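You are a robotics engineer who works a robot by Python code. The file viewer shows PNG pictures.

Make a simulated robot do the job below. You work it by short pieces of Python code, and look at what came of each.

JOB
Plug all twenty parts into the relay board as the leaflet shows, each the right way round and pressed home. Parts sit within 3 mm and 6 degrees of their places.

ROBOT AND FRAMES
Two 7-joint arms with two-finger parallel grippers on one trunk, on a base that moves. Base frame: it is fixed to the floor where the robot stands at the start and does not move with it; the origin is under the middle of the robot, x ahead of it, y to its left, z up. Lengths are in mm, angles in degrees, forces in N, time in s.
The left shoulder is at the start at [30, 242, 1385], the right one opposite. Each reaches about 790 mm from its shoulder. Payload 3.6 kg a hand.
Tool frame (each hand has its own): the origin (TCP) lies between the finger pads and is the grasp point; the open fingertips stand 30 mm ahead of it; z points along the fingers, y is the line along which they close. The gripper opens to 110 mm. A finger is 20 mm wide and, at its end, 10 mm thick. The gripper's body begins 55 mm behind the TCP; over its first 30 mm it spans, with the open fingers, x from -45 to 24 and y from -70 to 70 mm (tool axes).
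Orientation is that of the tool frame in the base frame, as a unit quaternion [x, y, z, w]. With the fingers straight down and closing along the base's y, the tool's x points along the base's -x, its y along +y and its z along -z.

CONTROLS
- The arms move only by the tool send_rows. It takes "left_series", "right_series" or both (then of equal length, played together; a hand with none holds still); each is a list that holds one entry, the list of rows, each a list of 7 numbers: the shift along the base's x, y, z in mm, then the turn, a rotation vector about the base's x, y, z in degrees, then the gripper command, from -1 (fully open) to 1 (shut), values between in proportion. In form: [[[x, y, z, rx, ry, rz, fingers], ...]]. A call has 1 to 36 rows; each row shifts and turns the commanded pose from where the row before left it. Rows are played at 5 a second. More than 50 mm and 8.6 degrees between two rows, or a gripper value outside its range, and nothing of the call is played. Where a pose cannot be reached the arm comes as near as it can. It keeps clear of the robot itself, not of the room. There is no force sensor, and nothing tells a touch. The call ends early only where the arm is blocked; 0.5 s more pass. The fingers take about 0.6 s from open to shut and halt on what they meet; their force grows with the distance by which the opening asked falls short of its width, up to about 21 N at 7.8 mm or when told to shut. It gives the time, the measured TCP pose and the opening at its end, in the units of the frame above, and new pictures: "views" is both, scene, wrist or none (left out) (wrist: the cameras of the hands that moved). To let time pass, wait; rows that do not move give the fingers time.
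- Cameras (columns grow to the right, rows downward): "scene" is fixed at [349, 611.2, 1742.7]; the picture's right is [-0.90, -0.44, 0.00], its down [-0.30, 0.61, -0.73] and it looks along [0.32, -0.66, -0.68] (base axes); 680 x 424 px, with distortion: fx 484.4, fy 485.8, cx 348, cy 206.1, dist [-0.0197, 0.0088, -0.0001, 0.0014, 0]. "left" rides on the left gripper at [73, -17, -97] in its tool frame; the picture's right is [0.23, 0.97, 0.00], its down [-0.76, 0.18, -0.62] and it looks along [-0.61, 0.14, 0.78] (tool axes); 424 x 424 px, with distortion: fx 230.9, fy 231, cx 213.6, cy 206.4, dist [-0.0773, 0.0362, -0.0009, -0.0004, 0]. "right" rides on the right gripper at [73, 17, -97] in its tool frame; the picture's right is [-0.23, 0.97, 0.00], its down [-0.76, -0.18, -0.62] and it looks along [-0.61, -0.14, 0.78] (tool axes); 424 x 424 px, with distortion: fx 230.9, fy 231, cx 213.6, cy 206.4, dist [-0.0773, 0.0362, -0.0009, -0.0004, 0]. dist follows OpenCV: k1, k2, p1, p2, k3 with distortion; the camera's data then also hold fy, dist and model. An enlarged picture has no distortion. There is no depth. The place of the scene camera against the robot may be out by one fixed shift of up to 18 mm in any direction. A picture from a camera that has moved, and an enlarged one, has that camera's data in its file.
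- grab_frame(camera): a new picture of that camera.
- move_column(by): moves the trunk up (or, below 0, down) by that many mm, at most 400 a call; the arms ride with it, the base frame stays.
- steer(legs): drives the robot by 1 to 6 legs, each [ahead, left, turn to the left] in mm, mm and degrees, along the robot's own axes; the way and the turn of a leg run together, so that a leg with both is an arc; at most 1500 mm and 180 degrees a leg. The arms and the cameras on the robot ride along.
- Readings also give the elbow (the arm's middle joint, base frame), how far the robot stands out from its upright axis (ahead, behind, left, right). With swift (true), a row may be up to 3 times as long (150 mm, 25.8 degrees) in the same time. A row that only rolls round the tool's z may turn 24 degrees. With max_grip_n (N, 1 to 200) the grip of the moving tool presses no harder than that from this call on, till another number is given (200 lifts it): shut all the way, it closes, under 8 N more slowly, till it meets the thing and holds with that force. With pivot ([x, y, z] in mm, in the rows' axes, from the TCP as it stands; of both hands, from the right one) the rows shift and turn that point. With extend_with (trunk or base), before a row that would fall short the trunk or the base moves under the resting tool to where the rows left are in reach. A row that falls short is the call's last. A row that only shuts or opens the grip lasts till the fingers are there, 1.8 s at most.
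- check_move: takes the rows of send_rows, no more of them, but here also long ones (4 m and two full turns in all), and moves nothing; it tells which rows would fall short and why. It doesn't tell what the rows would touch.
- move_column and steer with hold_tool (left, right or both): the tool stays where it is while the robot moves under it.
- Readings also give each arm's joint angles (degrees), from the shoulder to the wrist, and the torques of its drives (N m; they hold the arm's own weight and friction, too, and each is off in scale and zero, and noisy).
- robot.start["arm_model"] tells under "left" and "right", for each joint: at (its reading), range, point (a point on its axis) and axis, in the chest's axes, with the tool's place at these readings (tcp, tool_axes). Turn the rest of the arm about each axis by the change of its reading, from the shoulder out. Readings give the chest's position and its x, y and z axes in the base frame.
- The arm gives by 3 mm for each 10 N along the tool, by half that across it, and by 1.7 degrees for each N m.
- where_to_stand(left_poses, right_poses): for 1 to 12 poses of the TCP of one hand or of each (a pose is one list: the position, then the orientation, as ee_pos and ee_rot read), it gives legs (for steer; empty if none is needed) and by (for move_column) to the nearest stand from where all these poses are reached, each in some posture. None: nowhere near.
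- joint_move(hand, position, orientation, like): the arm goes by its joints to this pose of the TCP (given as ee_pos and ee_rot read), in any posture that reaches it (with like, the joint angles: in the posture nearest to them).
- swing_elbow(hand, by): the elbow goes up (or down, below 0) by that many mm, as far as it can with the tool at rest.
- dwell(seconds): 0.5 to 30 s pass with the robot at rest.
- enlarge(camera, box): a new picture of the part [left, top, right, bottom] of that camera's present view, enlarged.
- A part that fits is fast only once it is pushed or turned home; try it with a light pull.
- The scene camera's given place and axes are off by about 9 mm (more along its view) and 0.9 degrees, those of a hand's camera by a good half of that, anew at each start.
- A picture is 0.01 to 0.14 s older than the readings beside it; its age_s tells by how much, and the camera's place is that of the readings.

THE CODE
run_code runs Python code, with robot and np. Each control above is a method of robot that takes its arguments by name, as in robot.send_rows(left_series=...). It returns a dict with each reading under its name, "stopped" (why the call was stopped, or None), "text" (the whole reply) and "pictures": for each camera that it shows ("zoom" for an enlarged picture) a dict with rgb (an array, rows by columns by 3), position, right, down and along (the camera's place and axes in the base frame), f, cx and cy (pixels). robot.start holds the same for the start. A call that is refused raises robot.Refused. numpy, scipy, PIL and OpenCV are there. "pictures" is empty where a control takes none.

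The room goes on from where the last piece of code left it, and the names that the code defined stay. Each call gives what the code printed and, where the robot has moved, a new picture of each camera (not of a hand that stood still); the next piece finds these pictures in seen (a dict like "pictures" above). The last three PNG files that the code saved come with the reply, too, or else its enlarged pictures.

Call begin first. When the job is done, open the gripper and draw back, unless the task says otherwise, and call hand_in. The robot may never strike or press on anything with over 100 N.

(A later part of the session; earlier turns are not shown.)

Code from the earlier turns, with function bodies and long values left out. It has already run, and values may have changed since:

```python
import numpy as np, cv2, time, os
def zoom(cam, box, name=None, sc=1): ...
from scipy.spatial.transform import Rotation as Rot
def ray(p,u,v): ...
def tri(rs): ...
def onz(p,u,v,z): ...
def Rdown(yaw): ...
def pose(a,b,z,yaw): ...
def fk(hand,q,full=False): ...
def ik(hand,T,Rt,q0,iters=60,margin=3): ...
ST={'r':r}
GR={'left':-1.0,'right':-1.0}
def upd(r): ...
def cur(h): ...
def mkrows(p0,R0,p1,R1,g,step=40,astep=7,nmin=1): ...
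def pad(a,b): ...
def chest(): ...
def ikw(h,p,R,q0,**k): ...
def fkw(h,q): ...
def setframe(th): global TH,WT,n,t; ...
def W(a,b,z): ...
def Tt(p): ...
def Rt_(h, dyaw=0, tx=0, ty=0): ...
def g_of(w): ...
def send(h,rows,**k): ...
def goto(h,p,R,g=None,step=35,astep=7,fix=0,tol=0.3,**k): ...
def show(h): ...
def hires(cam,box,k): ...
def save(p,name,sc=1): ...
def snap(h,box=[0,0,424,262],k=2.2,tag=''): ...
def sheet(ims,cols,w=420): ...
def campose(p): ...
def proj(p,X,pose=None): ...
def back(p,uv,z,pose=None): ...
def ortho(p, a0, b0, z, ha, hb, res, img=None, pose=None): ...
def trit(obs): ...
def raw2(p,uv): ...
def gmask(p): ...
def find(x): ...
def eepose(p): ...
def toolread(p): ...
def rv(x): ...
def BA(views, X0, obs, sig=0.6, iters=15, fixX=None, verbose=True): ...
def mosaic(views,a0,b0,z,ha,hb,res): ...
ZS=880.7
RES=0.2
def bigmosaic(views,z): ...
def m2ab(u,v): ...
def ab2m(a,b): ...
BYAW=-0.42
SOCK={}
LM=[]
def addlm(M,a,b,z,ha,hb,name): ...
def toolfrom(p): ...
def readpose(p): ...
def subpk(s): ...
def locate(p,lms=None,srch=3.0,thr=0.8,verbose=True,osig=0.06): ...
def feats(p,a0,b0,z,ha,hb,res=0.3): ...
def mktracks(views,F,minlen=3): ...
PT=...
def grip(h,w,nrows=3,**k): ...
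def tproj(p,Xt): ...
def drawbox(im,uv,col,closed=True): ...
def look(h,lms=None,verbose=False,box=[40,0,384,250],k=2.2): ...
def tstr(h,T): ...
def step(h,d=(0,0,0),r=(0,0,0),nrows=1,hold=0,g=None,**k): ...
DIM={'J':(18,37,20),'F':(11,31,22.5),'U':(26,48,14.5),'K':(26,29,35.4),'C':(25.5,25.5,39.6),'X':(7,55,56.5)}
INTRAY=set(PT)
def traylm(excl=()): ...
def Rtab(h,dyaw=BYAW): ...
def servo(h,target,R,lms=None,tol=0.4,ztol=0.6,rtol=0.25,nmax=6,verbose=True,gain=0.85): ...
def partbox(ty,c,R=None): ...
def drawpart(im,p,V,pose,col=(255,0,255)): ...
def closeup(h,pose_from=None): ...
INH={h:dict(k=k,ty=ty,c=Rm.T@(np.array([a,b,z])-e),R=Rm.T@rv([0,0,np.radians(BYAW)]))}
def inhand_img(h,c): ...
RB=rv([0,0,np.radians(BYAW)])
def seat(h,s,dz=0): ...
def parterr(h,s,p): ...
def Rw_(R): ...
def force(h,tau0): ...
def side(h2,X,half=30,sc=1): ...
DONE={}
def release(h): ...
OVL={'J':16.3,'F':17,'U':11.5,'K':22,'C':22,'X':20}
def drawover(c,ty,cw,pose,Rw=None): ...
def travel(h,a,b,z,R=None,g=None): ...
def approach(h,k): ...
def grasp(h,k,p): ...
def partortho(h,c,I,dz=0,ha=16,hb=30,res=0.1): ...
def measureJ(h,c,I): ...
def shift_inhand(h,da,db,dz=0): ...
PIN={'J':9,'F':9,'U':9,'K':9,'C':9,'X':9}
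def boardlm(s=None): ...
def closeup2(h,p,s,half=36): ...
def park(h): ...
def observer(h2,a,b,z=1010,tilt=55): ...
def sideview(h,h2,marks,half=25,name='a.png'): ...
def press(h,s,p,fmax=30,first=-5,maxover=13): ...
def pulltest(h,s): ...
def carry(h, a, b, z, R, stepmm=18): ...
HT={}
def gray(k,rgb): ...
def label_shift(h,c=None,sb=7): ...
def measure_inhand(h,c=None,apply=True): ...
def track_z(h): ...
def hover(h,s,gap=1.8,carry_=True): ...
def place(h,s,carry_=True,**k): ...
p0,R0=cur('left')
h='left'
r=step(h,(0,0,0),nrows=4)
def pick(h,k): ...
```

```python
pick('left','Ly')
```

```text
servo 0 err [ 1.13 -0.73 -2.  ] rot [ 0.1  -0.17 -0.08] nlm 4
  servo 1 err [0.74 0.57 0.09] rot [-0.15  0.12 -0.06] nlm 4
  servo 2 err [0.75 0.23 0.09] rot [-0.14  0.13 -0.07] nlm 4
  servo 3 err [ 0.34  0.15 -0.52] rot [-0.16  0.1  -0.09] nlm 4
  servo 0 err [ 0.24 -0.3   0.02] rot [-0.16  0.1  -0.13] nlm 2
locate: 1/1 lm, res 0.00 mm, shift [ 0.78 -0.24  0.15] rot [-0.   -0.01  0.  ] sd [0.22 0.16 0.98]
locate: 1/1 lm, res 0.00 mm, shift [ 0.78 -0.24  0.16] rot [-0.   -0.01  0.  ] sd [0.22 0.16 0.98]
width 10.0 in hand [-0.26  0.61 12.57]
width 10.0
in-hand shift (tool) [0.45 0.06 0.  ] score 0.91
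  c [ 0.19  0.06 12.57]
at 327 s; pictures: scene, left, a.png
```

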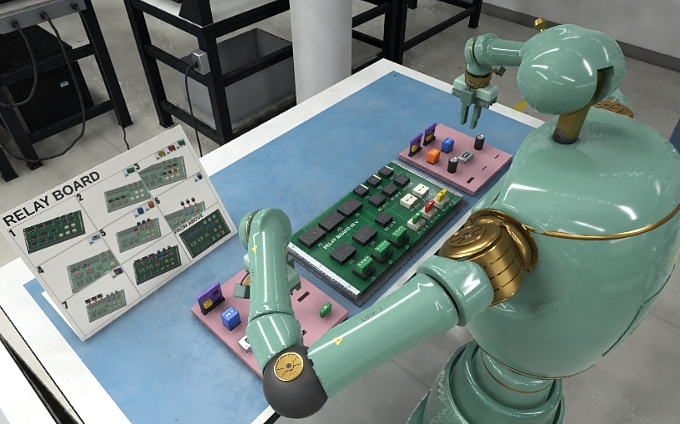

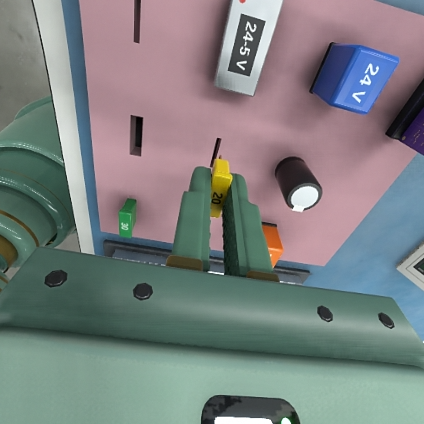

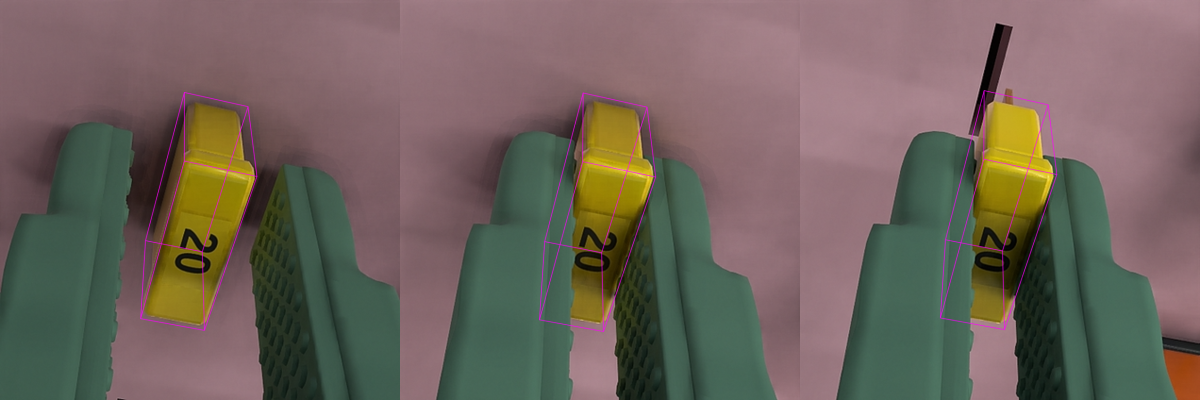

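```python
INH['left']['c']=np.array([0.35,0.1,12.8])
place('left','F4')
```

```text
slid along fingers by -0.48 [ 0.35  0.1  12.32]
  carried to [677.04 321.59 986.4 ] slip -0.48 w 10.0
  carried to [ 680.31 -156.97  985.2 ] slip 0.01 w 10.0
  carried to [ 681.05 -156.26  939.1 ] slip 0.0 w 10.0
  servo 0 err [-0.72 -0.32 -1.94] rot [ 0.01  0.05 -0.07] nlm 18
  servo 0 err [-0.05 -0.38 -0.52] rot [-0.02  0.09 -0.04] nlm 16
  servo 1 err [0.38 0.54 0.13] rot [-0.    0.08 -0.05] nlm 17
  servo 2 err [0.36 0.49 0.07] rot [ 0.01  0.08 -0.05] nlm 17
  servo 3 err [ 0.44 -0.16  0.59] rot [-0.    0.08 -0.07] nlm 17
  servo 4 err [-0.39 -0.33  0.46] rot [-0.07 -0.4   0.42] nlm 16
  servo 5 err [-0.96 -0.19  0.08] rot [-0.09 -0.42 -0.09] nlm 16
  servo 6 err [ 0.53 -0.17 -0.43] rot [-0.03  0.29 -0.06] nlm 16
  servo 7 err [ 0.32 -0.12 -0.43] rot [-0.03  0.27 -0.09] nlm 17
hover [-0.16  0.14 14.23] [ 0.03 -0.27  0.09]
  over 1.8 part [-0.06  0.12 11.02] rot [ 0.1  -0.26  0.05] nlm 16 F [ 0.24 -0.64  2.81] tip 15.8
  over 1.8 part [-0.05  0.42  8.06] rot [ 0.31 -0.23  0.07] nlm 14 F [1.06 0.93 3.94] tip 12.9
  over 3.6 part [-0.04  0.42  6.83] rot [ 0.16 -0.12  0.08] nlm 15 F [-0.18  3.07  8.45] tip 11.6
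  over 5.4 part [-0.06  0.41  5.59] rot [ 0.15 -0.18  0.09] nlm 15 F [-0.6   4.2  12.32] tip 10.4
  over 4.5 part [-0.02  0.42  1.7 ] rot [ 0.16 -0.06  0.06] nlm 15 F [-0.06  3.77 11.49] tip 6.5
  over 6.5 part [-0.03  0.43  1.18] rot [ 0.06 -0.14  0.06] nlm 15 F [ 2.37  1.17 13.09] tip 6.0
  over 8.9 part [-0.04  0.42  1.15] rot [ 0.02 -0.19  0.06] nlm 15 F [ 1.59  2.58 17.67] tip 6.0
  over 11.2 part [0.02 0.32 0.91] rot [-0.09 -0.3   0.05] nlm 15 F [ 1.74  3.11 22.94] tip 5.7
  slid along fingers by -2.28 [ 0.35  0.1  10.04]
  over 10.7 part [-0.01 -0.27  0.19] rot [-0.2  -0.23  0.  ] nlm 13 F [-1.8   2.81 24.42] tip 2.7
  slid along fingers by -1.45 [0.35 0.1  8.6 ]
  over 11.2 part [ 0.09 -0.63 -0.35] rot [-0.21 -0.28  0.05] nlm 13 F [-0.37  6.09 25.22] tip 0.7
  stop: check
NOT placed F4
at 347 s; pictures: scene, left, b.png
```

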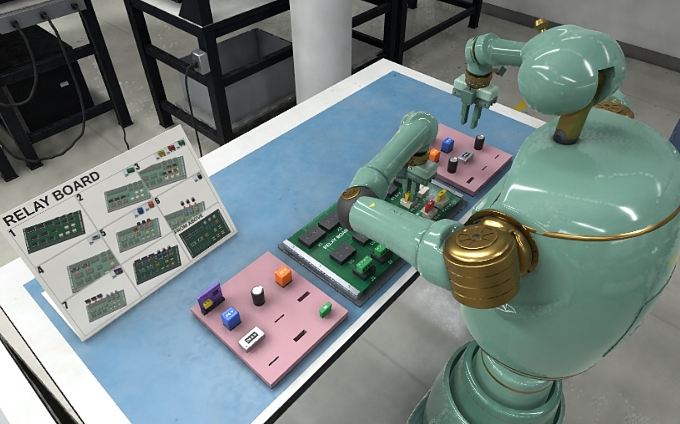

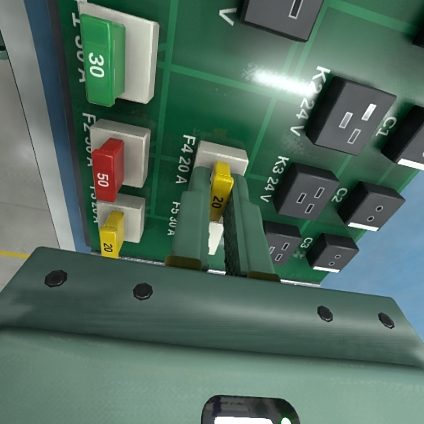

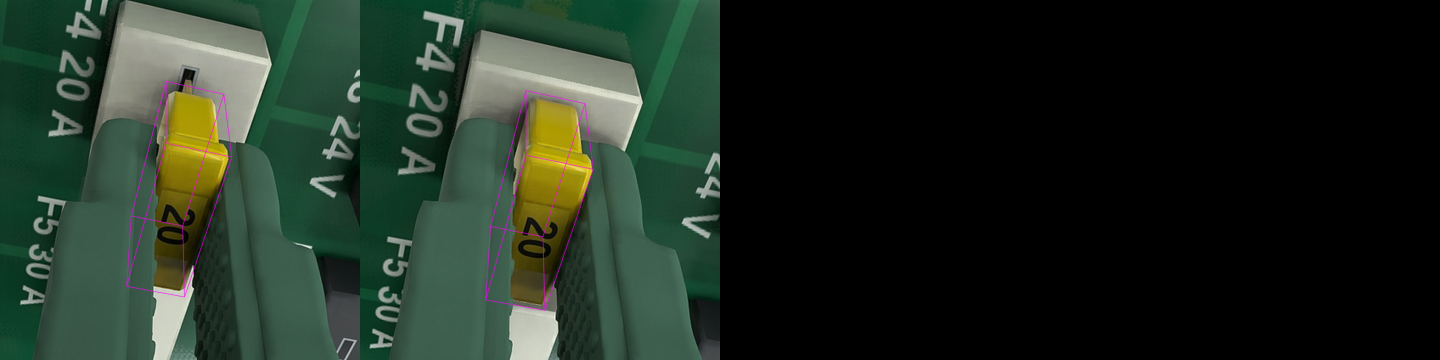

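```python
h='left';s='F4'
ok,im=pulltest(h,s); print(ok)
release(h); DONE[s]='Ly'
def part_obs(p,k,s):
    ty,a,b,z=PT[k]
    if not HT[k]: return None
    l=HT[k][0]; X=l['X']-[a,b,z]+[*SOCK[s],ZS+DIM[ty][2]]
    cs=proj(p,X+np.array([[sa*l['ha'],sb*l['hb'],0] for sa in (-1,1) for sb in (-1,1)]))
    if cs.min()<0 or cs[:,0].max()>p['rgb'].shape[1]-1 or cs[:,1].max()>p['rgb'].shape[0]-1: return None
    o=ortho(p,*X,l['ha']+4,l['hb']+4,RES,img=gray(k,p['rgb'])); s_=cv2.matchTemplate(o,l['T'],cv2.TM_CCOEFF_NORMED); pk=subpk(s_)
    if pk is None or pk[2]<0.78: return None
    return proj(p,X+[-(pk[1]-(s_.shape[0]-1)/2)*RES,-(pk[0]-(s_.shape[1]-1)/2)*RES,0]),X
def verify(views,socks=None):
    for s_,k_ in DONE.items():
        if socks and s_ not in socks: continue
        ob=[(p,part_obs(p,k_,s_)) for p in views]; ob=[(p,o) for p,o in ob if o is not None]
        if len(ob)<2: print(s_,'seen',len(ob)); continue
        Xp,er=trit([(p,o[0]) for p,o in ob]); print(s_,k_,'off',Xp-ob[0][1][1],'n',len(ob),'res',np.round(max(er),2))
vs=[]
for a,b,z in ((660,-190,990),(700,-100,985),(640,-60,985)):
    goto(h,W(a,b,z),Rt_(h,BYAW),g=g_of(90)); vs.append(look(h,boardlm()))
verify(vs); save(sheet(vs,3,480),'b.png')
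```

```text
pull: part [ 0.02 -0.63 -0.47] rot [-0.26 -0.12  0.07] F [ 2.31 -3.64 -2.84]
True
J1 seen 0
J2 seen 0
J3 seen 0
F2 Rr off [0.33 0.29 0.34] n 2 res 0.02
F3 seen 1
F1 Lg1 off [ 0.15 -0.21  0.32] n 2 res 0.01
F4 Ly off [-0.05  0.03  0.33] n 3 res 0.03
at 355 s; pictures: scene, left, b.png
```

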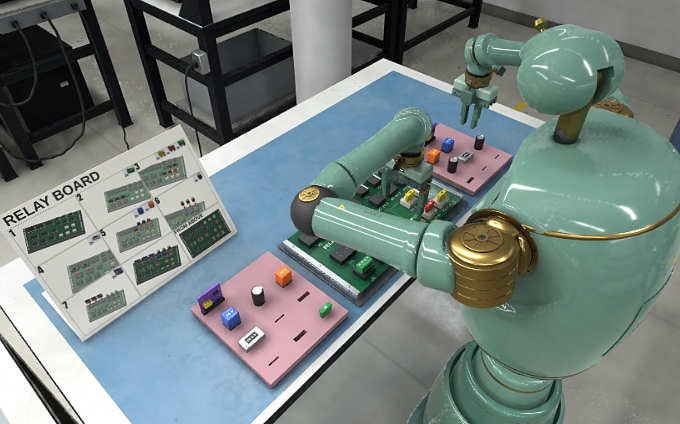

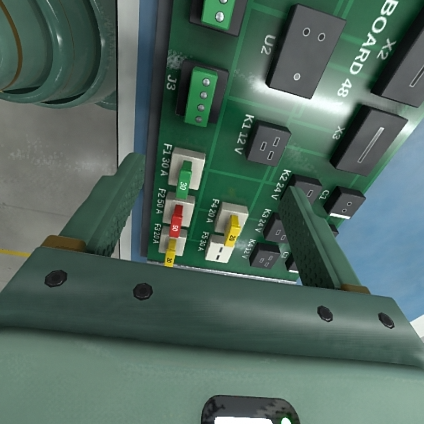

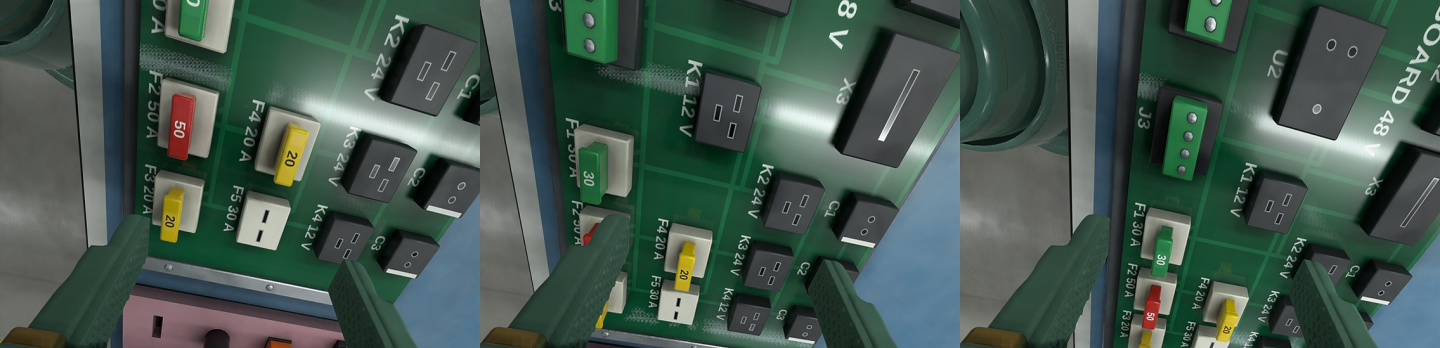

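```python
DIM={'J':(18,37,20.2),'F':(11,31,22.8),'U':(26,48,14.9),'K':(26,29,35.7),'C':(25.5,25.5,39.9),'X':(7,55,56.8)}
def grasp(h,k,p):
    ty,a,b,z=PT[k]; cw=np.array([a,b,z])
    ims=[drawover(closeup(h),ty,cw,p['pose'])]
    r=send(h,[[0,0,0,0,0,0,1]]*2)
    p1=look(h,traylm([k])+LM,verbose=True,box=[0,0,424,250])
    e,Rm=p1['tool']; c=Rm.T@(cw-e)
    sd=lambda q: min(0.5,q['sd'][2]) if q['nlm']>=2 else 0.5
    w0=1/(sd(p)**2+0.35**2); w1=1/sd(p1)**2; zpre=p['tool'][0][2]-z
    print('width',r[h+'_width'],'in hand',c,'z before closing %.2f'%zpre)
    c[2]=(w0*zpre+w1*c[2])/(w0+w1)
    R0=np.array([[0,1,0],[1,0,0],[0,0,-1.]]) if h=='left' else np.array([[0,-1,0],[-1,0,0],[0,0,-1.]])
    dr=Rot.from_matrix(Rm.T@RB@R0.T).as_rotvec(); 
    c[1]=0; INH[h]=dict(k=k,ty=ty,c=c,R=rv([0,dr[1],0])@R0)
    INH[h]['ref']=closeup(h); ims.append(inhand_img(h,INH[h]['ref']))
    step(h,(0,0,16),nrows=5); r=step(h,(0,0,23),nrows=3,hold=1); INTRAY.discard(k)
    c2=closeup(h); INH[h]['ref2']=c2; ims.append(inhand_img(h,c2)); print('width',r[h+'_width'])
    return ims
def press(h,s,p,fmax=30,first=-5,maxover=13):
    I=INH[h]; tau0=np.array(ST['r'][h+'_joint torques']); e,_=parterr(h,s,p); cmd=p['tool'][0][2]; last=e[2]; I['tau0']=tau0; ok=False
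    for i in range(16):
        dz=first if i==0 else (-3 if last>2.5 else -2.5)
        step(h,(0,0,dz),nrows=2 if i==0 else 1,hold=1); cmd+=dz
        p=look(h,boardlm(s)); track_z(h); e,r_=parterr(h,s,p); F=force(h,tau0); I['e']=e; over=p['tool'][0][2]-cmd; I['over']=over; tip=p['tool'][0][2]-30-ZS
        print('  over %.1f'%over,'part',e,'rot',r_,'nlm',p['nlm'],'F',F,'tip %.1f'%tip)
        if e[2]<1.3 and last-e[2]<0.25 and over>6.5: ok=True; break
        if F[2]>fmax or over>maxover or np.abs(e[:2]).max()>2 or e[2]<-1.6 or tip<0.8: print('  stop: check'); break
        last=e[2]
    return ok
pick('left','Lg2')
```

```text
servo 0 err [-0.58  0.14 -2.51] rot [-0.12 -0.25 -0.15] nlm 1
  servo 1 err [-0.12  0.73 -1.2 ] rot [-0.06  0.52 -0.15] nlm 1
  servo 2 err [-0.48  0.37 -0.14] rot [-0.13 -0.22 -0.2 ] nlm 1
  servo 0 err [ 0.17 -0.59 -1.56] rot [-0.09 -0.26 -0.22] nlm 1
  servo 1 err [0.49 0.18 0.83] rot [ 0.34 -0.02  0.29] nlm 1
  servo 2 err [-0.31 -0.11 -1.12] rot [-0.26  0.06 -0.01] nlm 1
  servo 3 err [ 0.1  -0.65  0.84] rot [-0.22  0.04  0.02] nlm 1
  servo 4 err [-0.52  0.57 -0.62] rot [-0.26  0.04 -0.  ] nlm 1
  servo 5 err [-0.13  0.51  0.2 ] rot [ 0.52 -0.03  0.01] nlm 1
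locate: no landmarks
width 10.0 in hand [ 1.03 -0.17 12.65] z before closing 12.80
width 10.0
in-hand shift (tool) [-1.09  0.5   0.01] score 0.90
  c [-0.07  0.5  12.72]
at 367 s; pictures: scene, left, a.png
```

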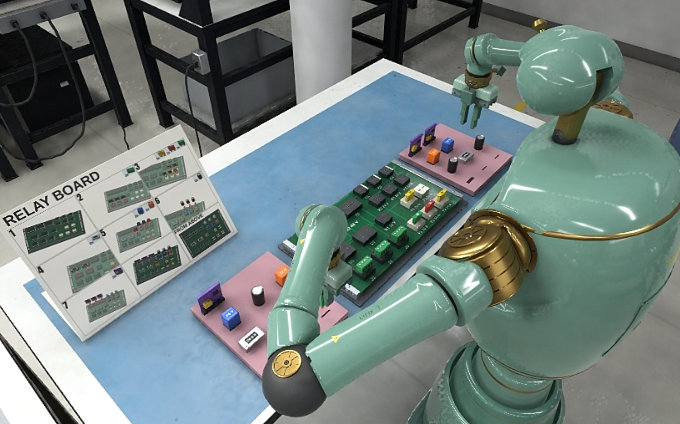

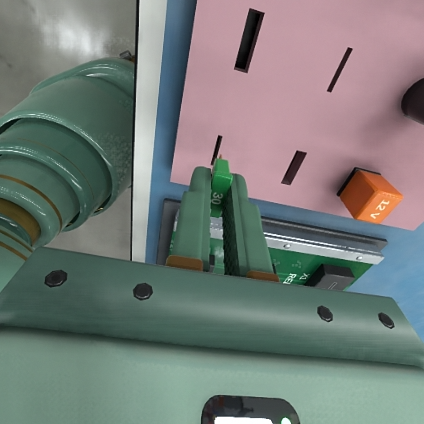

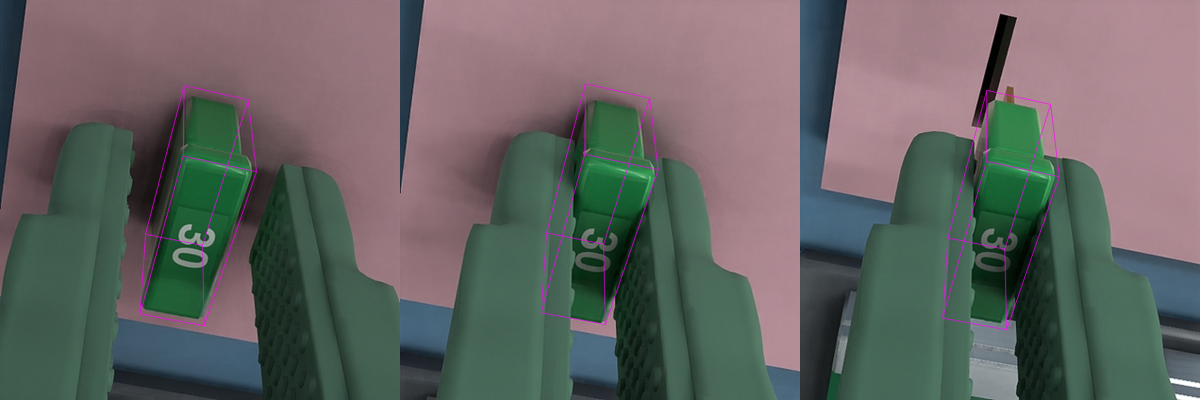

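```python
INH['left']['c'][1]=0.15
travel('right',680,-470,1010)
place('left','F5')
```

```text
carried to [610.15 245.48 985.5 ] slip 0.01 w 10.0
  carried to [ 680.44 -212.32  984.5 ] slip -0.03 w 10.0
  carried to [ 679.06 -207.93  943.1 ] slip -0.03 w 10.0
  servo 0 err [ 0.72 -2.7  -4.28] rot [-0.03  0.    0.02] nlm 17
  servo 1 err [ 0.57 -0.35 -0.8 ] rot [-0.05  0.    0.04] nlm 16
  servo 0 err [-0.47 -0.17 -0.06] rot [-0.08 -0.02 -0.01] nlm 16
  servo 1 err [-0.88 -0.12  0.44] rot [-0.08 -0.03  0.02] nlm 16
  servo 2 err [ 0.24  0.29 -0.09] rot [-0.08  0.01  0.03] nlm 15
hover [-0.23 -0.24 13.89] [ 0.08 -0.01 -0.03]
  over 0.8 part [0.07 0.02 9.69] rot [ 0.01 -0.02 -0.03] nlm 15 F [-2.87  7.65  5.85] tip 15.2
  over 2.0 part [ 0.1  -0.27  7.92] rot [ 0.05  0.03 -0.07] nlm 15 F [-1.53  4.42  6.77] tip 13.4
  over 2.9 part [ 0.06 -0.12  5.8 ] rot [ 0.03 -0.13 -0.06] nlm 15 F [-0.4   2.57  8.05] tip 11.3
  over 4.6 part [ 0.03 -0.1   4.52] rot [-0.   -0.23 -0.07] nlm 15 F [-2.14  5.74 15.58] tip 10.0
  over 4.2 part [ 0.04 -0.04  1.11] rot [ 0.03 -0.2  -0.06] nlm 15 F [-1.76  5.45 14.2 ] tip 6.6
  over 5.3 part [ 0.06 -0.12 -0.29] rot [ 0.13 -0.28 -0.06] nlm 14 F [-0.18  7.8  16.9 ] tip 5.2
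  over 7.8 part [-0.07 -0.13 -0.33] rot [ 0.09 -0.43 -0.08] nlm 14 F [ 2.28  4.27 21.22] tip 5.2
  pull: part [-0.04 -0.16 -0.31] rot [ 0.2  -0.04 -0.01] F [-2.64  9.29  2.71]
placed F5
at 389 s; pictures: scene, right, left, b.png
```

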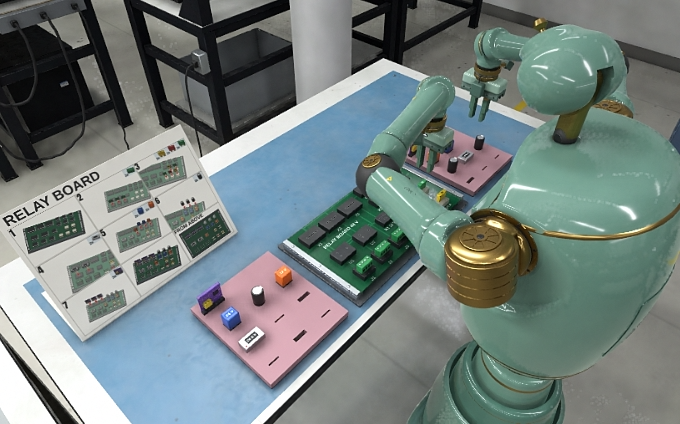

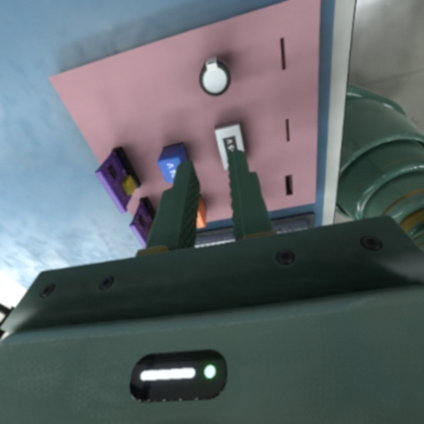

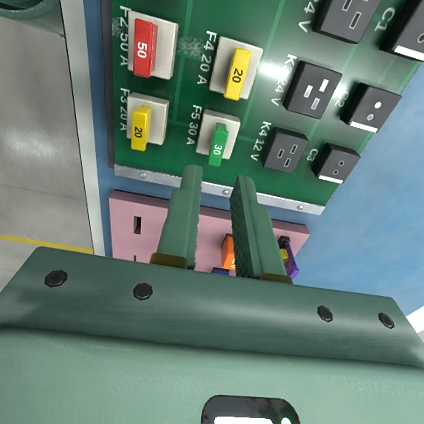

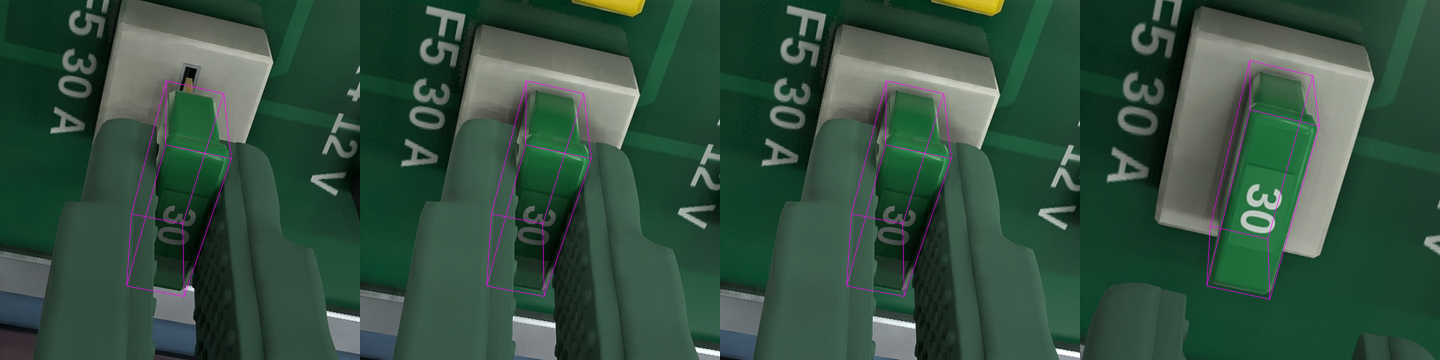

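```python
OVL['U']=12
pick('left','Lu')
```

```text
servo 0 err [-0.76 -0.39 -0.65] rot [0.02 0.09 0.1 ] nlm 4
  servo 1 err [-1.11  0.12 -0.46] rot [-0.24 -0.11 -0.01] nlm 4
  servo 2 err [-0.74  0.89 -0.05] rot [-0.27 -0.07  0.01] nlm 4
  servo 3 err [ 0.57  0.06 -0.1 ] rot [-0.26 -0.1   0.02] nlm 4
  servo 0 err [ 1.34 -0.16 -0.76] rot [0.22 0.11 0.07] nlm 4
  servo 1 err [ 0.25 -0.9  -0.44] rot [0.19 0.1  0.08] nlm 4
  servo 2 err [-1.3   0.27 -0.13] rot [-0.16 -0.32  0.09] nlm 4
  servo 3 err [-0.09 -0.76 -0.57] rot [ 0.11 -0.07 -0.36] nlm 4
  servo 4 err [-0.74 -0.13 -0.44] rot [ 0.11 -0.09 -0.28] nlm 4
  servo 5 err [ 0.6  -0.23 -0.01] rot [-0.28  0.3   0.27] nlm 4
locate: 1/1 lm, res 0.00 mm, shift [0.44 0.   0.4 ] rot [-0. -0.  0.] sd [0.59 0.54 0.64]
width 26.3 in hand [ 0.28  0.76 17.69] z before closing 18.01
width 26.3
in-hand shift (tool) [-0.49  0.21 -0.  ] score 0.90
  c [-0.21  0.21 17.89]
at 403 s; pictures: scene, left, a.png
```

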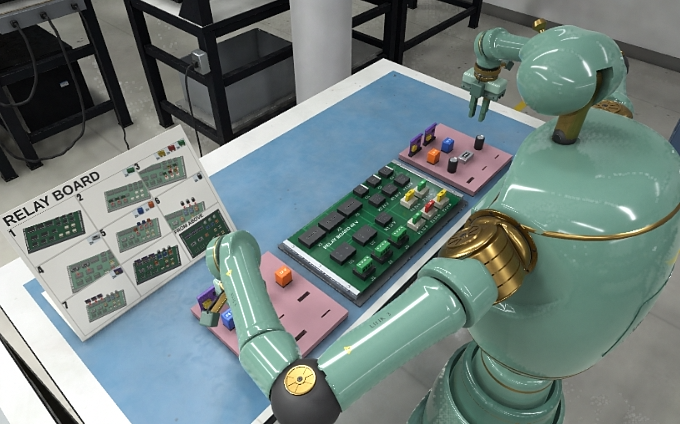

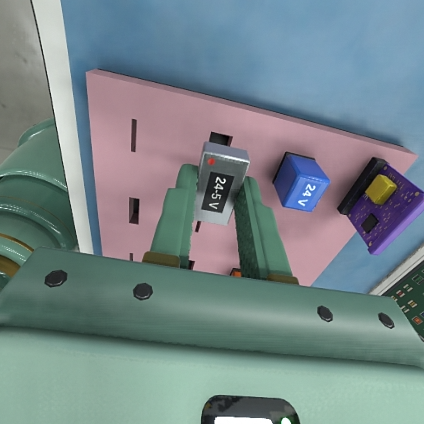

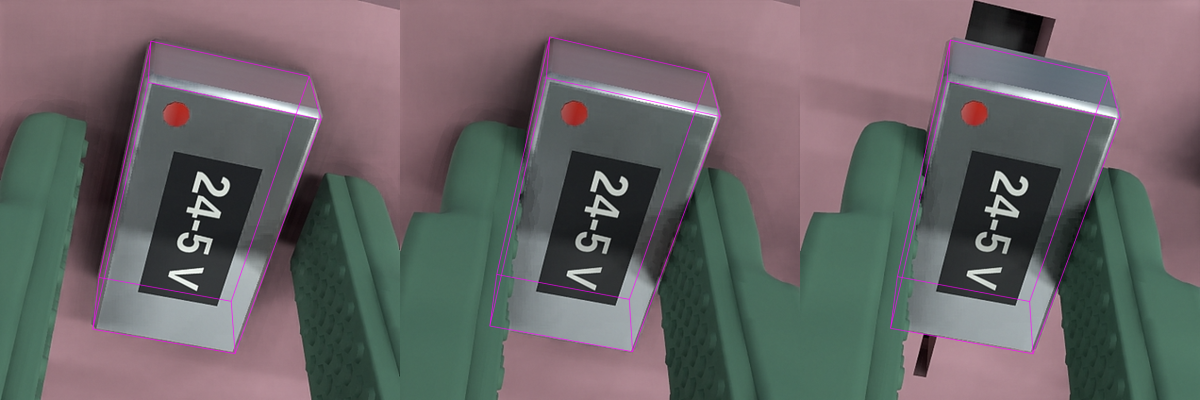

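```python
h='left';s='U1'
T,R=seat(h,s,26); carry(h,*T,Rw_(R))
observer('right',660,-95)
sideview('left','right',[(6,14),(-6,14),(0,-14)],half=28)
```

```text
carried to [674.52 394.73 984.3 ] slip -0.01 w 26.3
  carried to [689.85  97.98 984.5 ] slip -0.03 w 26.3
  carried to [689.54 100.28 940.2 ] slip -0.03 w 26.3
locate: 11/11 lm, res 0.01 mm, shift [-0.1  -0.33 -0.13] rot [-0.   -0.02 -0.03] sd [0.14 0.11 0.09]
locate: 9/9 lm, res 0.03 mm, shift [-0.17 -1.05 -0.14] rot [-0.05  0.    0.  ] sd [0.15 0.1  0.16]
at 416 s; pictures: scene, right, left, a.png
```

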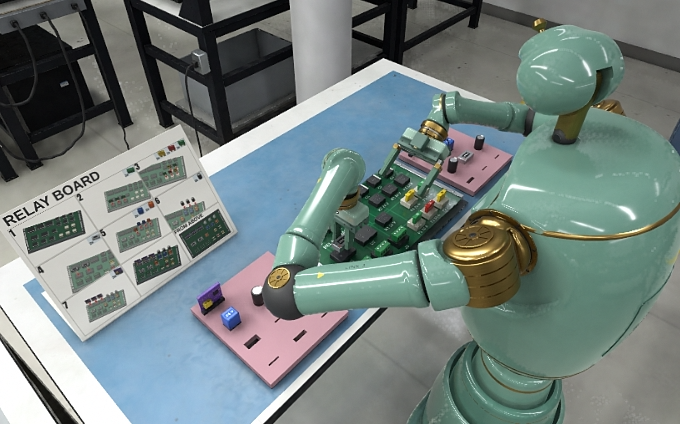

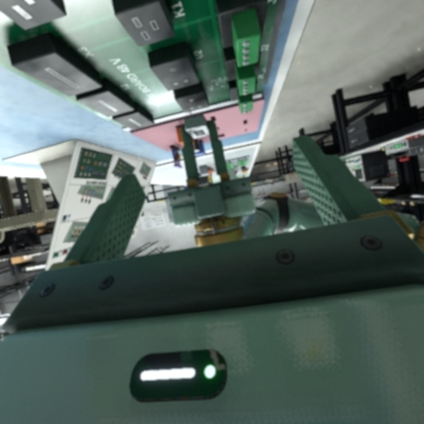

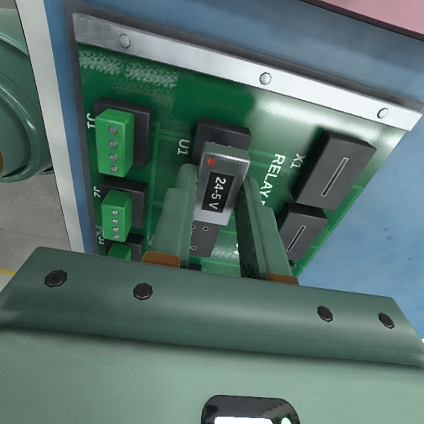

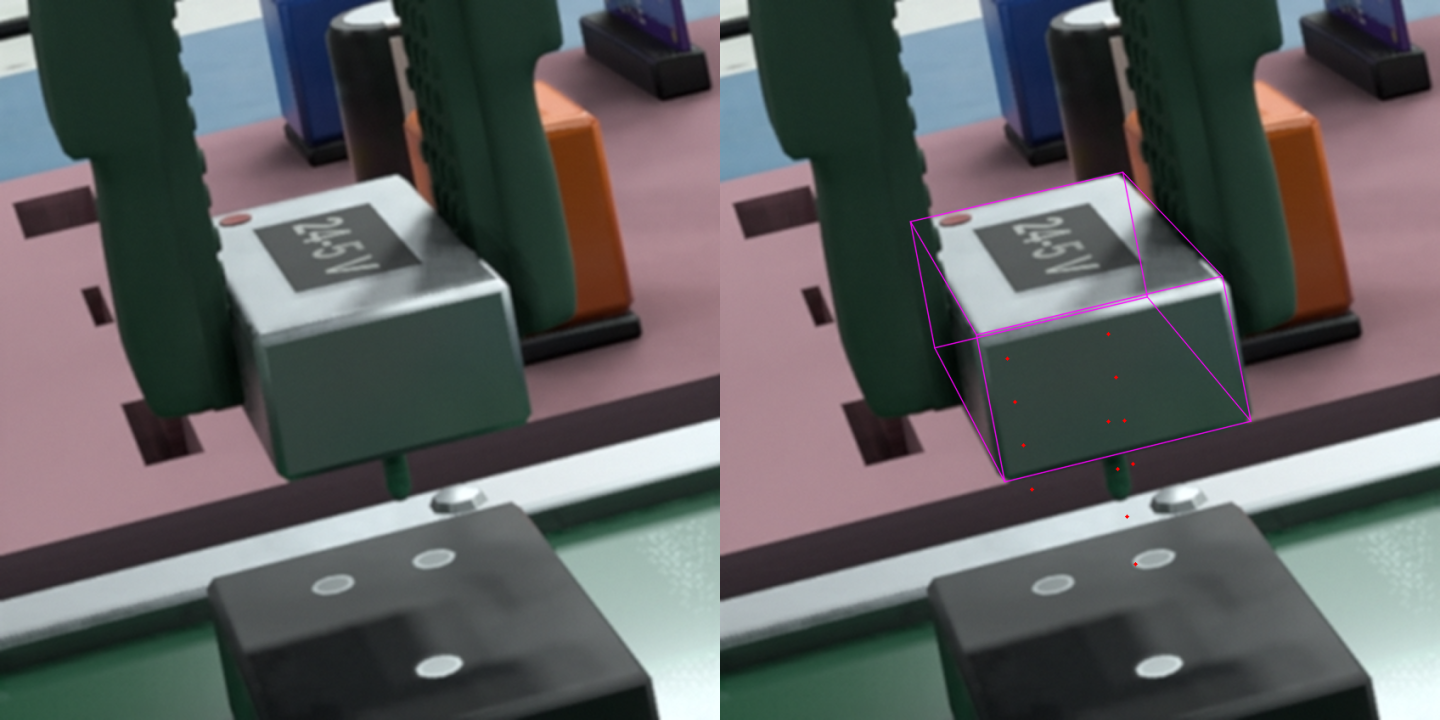

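```python
PIN['U']=8.2
place('left','U1',carry_=False)
```

```text
servo 0 err [ 0.   -1.11 -7.26] rot [-0.28 -0.2   0.15] nlm 11
  servo 1 err [-0.46  0.37 -2.65] rot [-0.27 -0.22  0.16] nlm 11
  servo 0 err [ 0.23 -0.41  0.88] rot [-0.23 -0.2   0.14] nlm 10
  servo 1 err [-0.07 -0.2   0.2 ] rot [0.13 0.1  0.14] nlm 10
hover [0.12 0.13 9.8 ] [-0.13 -0.1  -0.14]
  over 1.9 part [ 0.07 -0.19  6.72] rot [ 0.06 -0.19 -0.14] nlm 10 F [0.93 2.19 4.66] tip 9.5
  over 3.6 part [ 0.1 -0.1  5.4] rot [ 0.09 -0.28 -0.17] nlm 10 F [0.76 3.36 7.99] tip 8.2
  over 5.5 part [ 0.13 -0.07  4.33] rot [-0.02 -0.19 -0.19] nlm 10 F [-1.37  1.56 11.48] tip 7.1
  over 5.1 part [ 0.1  -0.07  0.89] rot [-0.02 -0.34 -0.19] nlm 8 F [ 2.42  0.41 10.24] tip 3.7
  over 6.6 part [ 0.11 -0.12 -0.11] rot [ 0.01 -0.3  -0.17] nlm 8 F [ 2.87  1.51 11.9 ] tip 2.7
  over 8.8 part [ 0.14 -0.18 -0.42] rot [-0.16 -0.31 -0.15] nlm 7 F [ 1.21  1.14 17.06] tip 2.4
  slid along fingers by -2.47 [-0.21  0.21 15.42]
  over 8.7 part [ 0.14 -0.53 -0.48] rot [-0.21 -0.28 -0.14] nlm 7 F [-2.16  3.61 20.75] tip -0.2
  pull: part [ 0.11 -0.51 -0.29] rot [-0.17 -0.06 -0.14] F [ 2.35  1.87 -9.86]
placed U1
at 426 s; pictures: scene, left, b.png
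```

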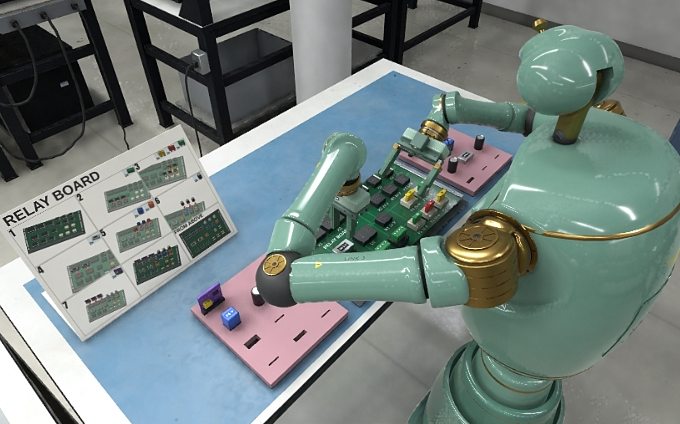

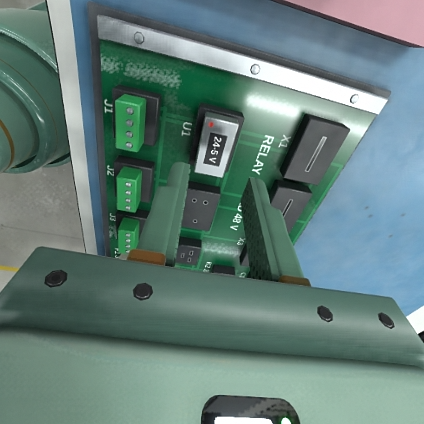

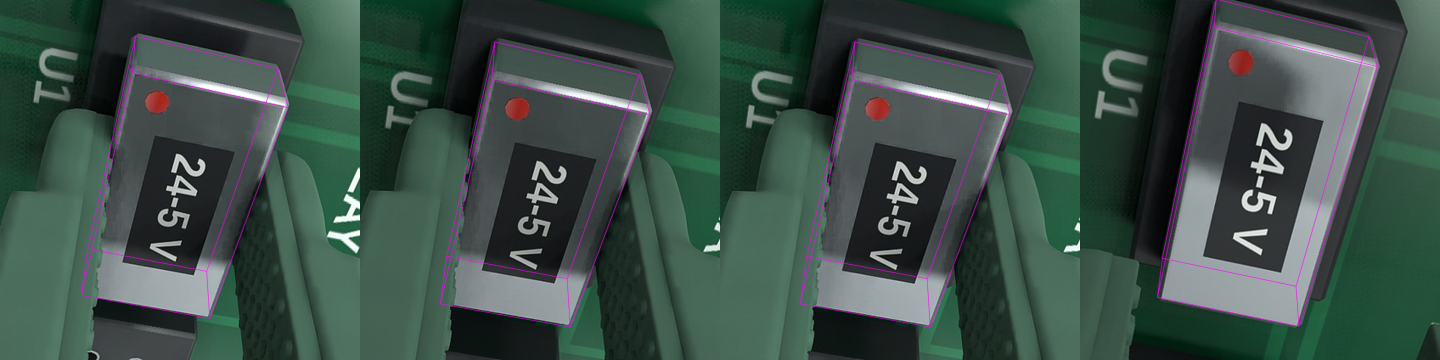

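```python
import inspect
def press(h,s,p,fmax=30,first=-5,maxover=13):
    I=INH[h]; tau0=np.array(ST['r'][h+'_joint torques']); e,_=parterr(h,s,p); cmd=p['tool'][0][2]; last=e[2]; I['tau0']=tau0; ok=False
    for i in range(16):
        dz=first if i==0 else (-3 if last>2.5 else (-2.5 if last>0.6 else -2))
        step(h,(0,0,dz),nrows=2 if i==0 else 1,hold=1); cmd+=dz
        p=look(h,boardlm(s)); track_z(h); e,r_=parterr(h,s,p); F=force(h,tau0); I['e']=e; over=p['tool'][0][2]-cmd; I['over']=over; tip=p['tool'][0][2]-30-ZS
        print('  over %.1f'%over,'part',e,'rot',r_,'nlm',p['nlm'],'F',F,'tip %.1f'%tip)
        if e[2]<1.2 and last-e[2]<0.35 and over>6.5: ok=True; break
        if F[2]>fmax or over>maxover or np.abs(e[:2]).max()>2 or e[2]<-1.6 or tip<0.8: print('  stop: check'); break
        last=e[2]
    return ok
park('left')
def unobserve(h):
    e=Tt(cur(h)[0]); sg=1 if h=='left' else -1
    goto(h,W(e[0],e[1]+sg*80,1020),Rt_(h,BYAW))
unobserve('right')
pick('right','Ru')
```

```text
servo 0 err [ 3.49 -1.22 -2.14] rot [ 0.18 -0.15  0.05] nlm 4
  servo 1 err [ 0.36  0.28 -1.08] rot [ 0.16 -0.06  0.04] nlm 4
  servo 0 err [ 1.42  0.81 -1.13] rot [-0.54  0.    0.12] nlm 4
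  servo 1 err [-0.5   0.71  0.07] rot [ 0.22 -0.12  0.1 ] nlm 4
  servo 2 err [0.23 0.47 0.03] rot [-0.14  0.21 -0.21] nlm 4
  servo 3 err [0.4  0.57 0.15] rot [-0.07  0.09 -0.21] nlm 4
  servo 4 err [-0.12 -0.62 -0.16] rot [-0.03  0.09 -0.24] nlm 4
  servo 5 err [-0.73 -0.48  0.38] rot [ 0.38 -0.38  0.3 ] nlm 4
locate: 1/1 lm, res 0.00 mm, shift [ 0.32 -0.56 -0.13] rot [-0. -0. -0.] sd [0.58 0.5  0.68]
width 26.0 in hand [ 0.05  0.61 17.63] z before closing 17.62
width 26.0
in-hand shift (tool) [-0.17 -0.17 -0.  ] score 0.93
  c [-0.12 -0.17 17.63]
at 442 s; pictures: scene, right, left, a.png
```

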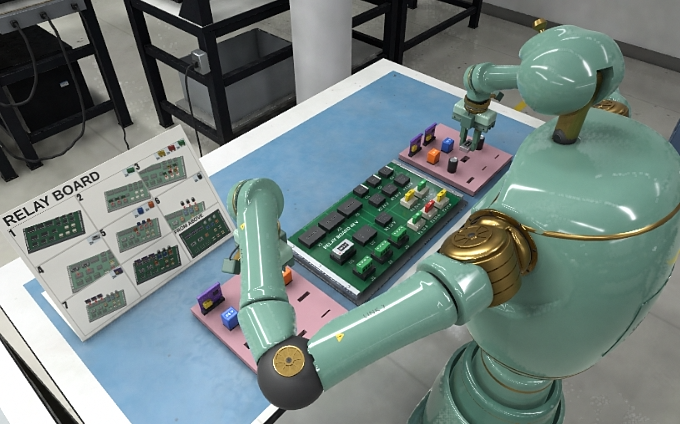

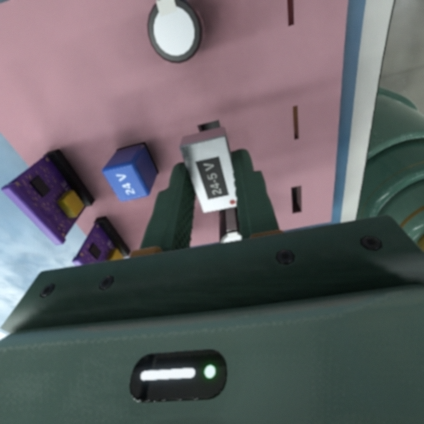

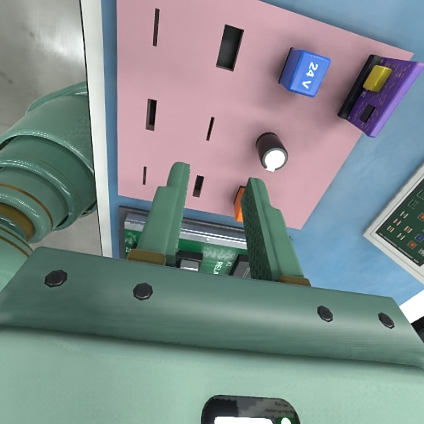

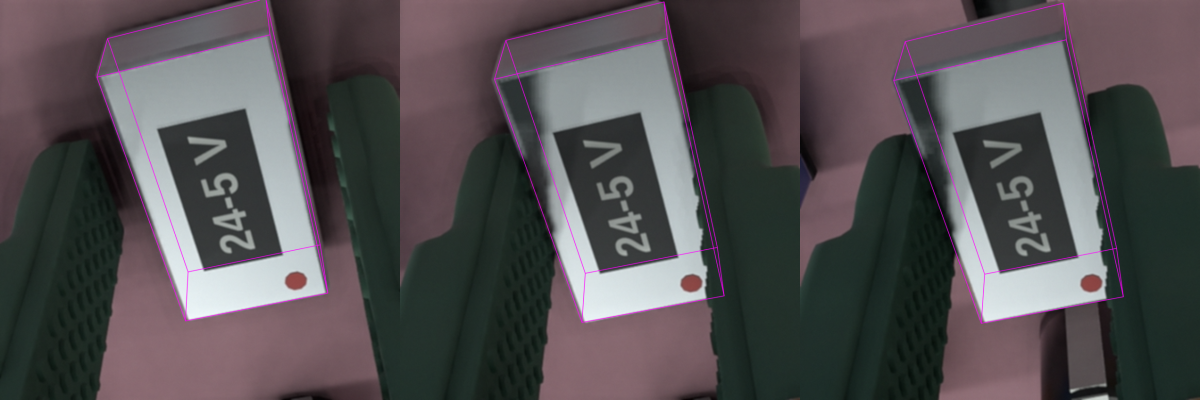

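```python
place('right','U2')
```

```text
carried to [ 671.94 -430.97  984.9 ] slip -0.01 w 26.0
  carried to [686.25  20.62 984.8 ] slip -0.02 w 26.0
  carried to [689.91  16.21 931.2 ] slip -0.02 w 26.0
  servo 0 err [-1.28  2.03 -1.09] rot [ 0.52 -0.03 -0.14] nlm 12
  servo 1 err [-0.28  0.79 -0.7 ] rot [ 0.06 -0.    0.18] nlm 13
  servo 0 err [ 0.3  -0.75 -0.23] rot [ 0.05 -0.    0.16] nlm 12
  servo 1 err [ 0.73 -0.47 -0.66] rot [0.   0.01 0.16] nlm 12
  servo 2 err [-0.49  0.13 -0.06] rot [ 0.07 -0.02  0.15] nlm 12
  servo 3 err [ 0.37 -0.19 -0.51] rot [ 0.1  -0.05 -0.36] nlm 12
  servo 4 err [-0.77  0.29  0.09] rot [ 0.07 -0.06  0.15] nlm 12
  servo 5 err [ 0.7  -0.04 -0.32] rot [ 0.08 -0.07  0.17] nlm 12
  servo 6 err [ 0.07 -0.23 -0.05] rot [-0.23  0.27 -0.36] nlm 12
hover [ 0.08  0.36 10.06] [ 0.23 -0.27  0.36]
  over 1.7 part [-0.15  0.08  6.75] rot [ 0.17 -0.12  0.05] nlm 12 F [1.86 2.58 1.74] tip 9.3
  over 3.8 part [-0.18 -0.04  5.85] rot [ 0.24 -0.21 -0.  ] nlm 12 F [1.18 1.36 7.43] tip 8.4
  over 5.0 part [-0.16 -0.05  4.02] rot [ 0.29 -0.23  0.01] nlm 11 F [1.43 2.03 9.65] tip 6.5
  over 4.5 part [-0.11 -0.04  0.57] rot [ 0.27 -0.16 -0.  ] nlm 10 F [-1.11 -1.27  9.63] tip 3.1
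  over 6.0 part [-0.06 -0.04  0.01] rot [ 0.18 -0.15  0.06] nlm 9 F [ 0.16 -1.04 12.35] tip 2.5
  over 7.8 part [-0.03 -0.03 -0.11] rot [ 0.22 -0.24  0.11] nlm 9 F [ 0.97  1.81 14.66] tip 2.4
  pull: part [ 0.01 -0.01 -0.06] rot [0.1  0.01 0.12] F [-2.81 -1.33 -3.62]
placed U2
at 464 s; pictures: scene, right, b.png
```

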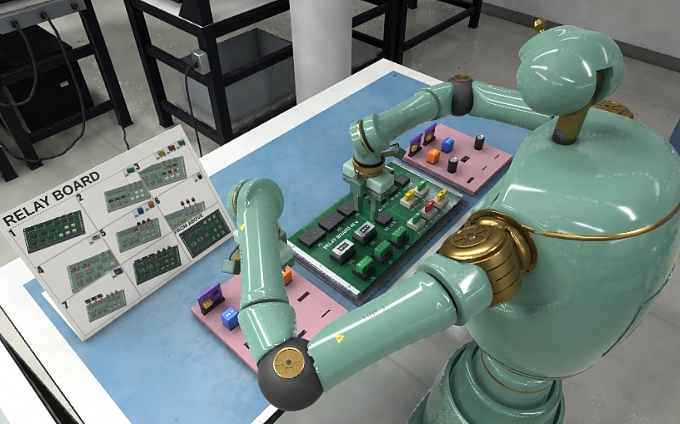

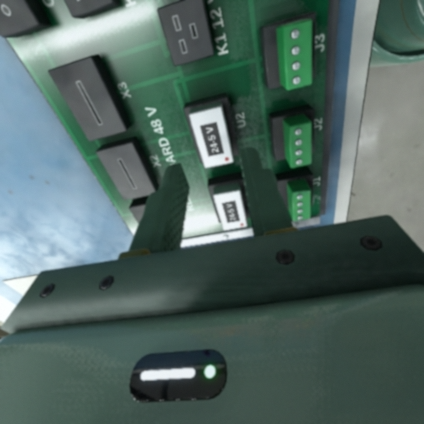

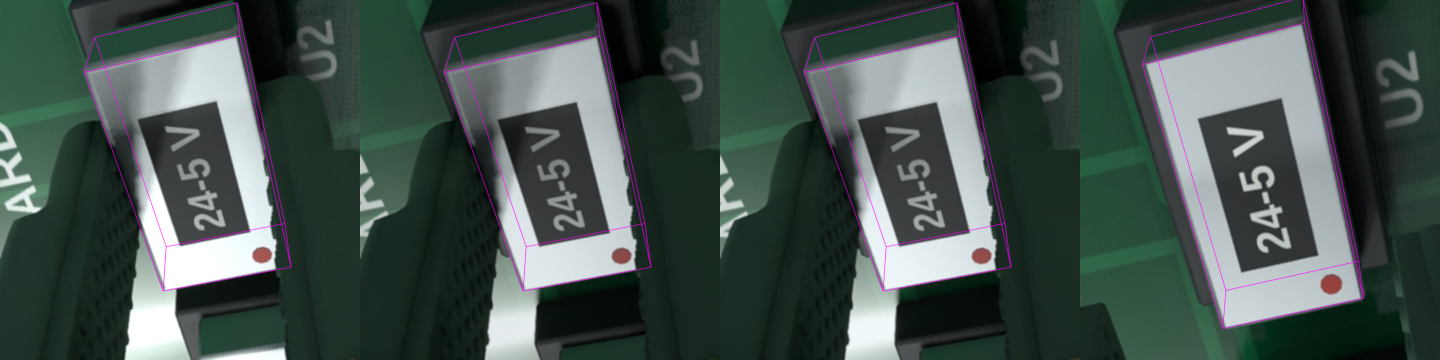

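```python
pick('right','Ro')
h='right';s='K4'
T,R=seat(h,s,28); carry(h,*T,Rw_(R))
observer('left',740,0)
sideview('right','left',[(5,7),(5,-7),(-5,0)],half=30,name='b.png')
```

```text
servo 0 err [ 1.92  1.78 -2.26] rot [-0.06  0.18 -0.01] nlm 3
  servo 1 err [ 0.8  -0.22 -1.25] rot [-0.08  0.18 -0.02] nlm 2
  servo 2 err [-0.8   0.42 -0.97] rot [ 0.25 -0.21 -0.06] nlm 3
  servo 3 err [-0.42 -0.21 -0.28] rot [-0.41 -0.24 -0.09] nlm 2
  servo 0 err [ 0.01 -0.67 -0.91] rot [-0.59 -0.26 -0.06] nlm 2
  servo 1 err [-0.08  0.3  -0.28] rot [-0.1   0.1  -0.05] nlm 2
locate: 1/1 lm, res 0.00 mm, shift [-0.62  0.16  0.38] rot [0.   0.01 0.  ] sd [0.36 0.55 0.78]
width 25.1 in hand [0.17 0.32 7.32] z before closing 8.28
width 25.1
in-hand shift (tool) [-0.55 -0.15  0.  ] score 0.86
  c [-0.38 -0.15  7.93]
  carried to [ 735.72 -356.43  985.2 ] slip -0.0 w 25.1
  carried to [ 744.73 -213.11  986.1 ] slip -0.01 w 25.1
  carried to [ 743.8  -209.63  951.8 ] slip -0.01 w 25.1
locate: 6/6 lm, res 0.03 mm, shift [-0.25  0.62 -0.37] rot [ 0.01  0.   -0.05] sd [0.19 0.18 0.13]
locate: 21/21 lm, res 0.04 mm, shift [-0.45 -0.28  0.58] rot [0.1  0.01 0.05] sd [0.1  0.07 0.1 ]
at 484 s; pictures: scene, right, left, a.png, b.png
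```

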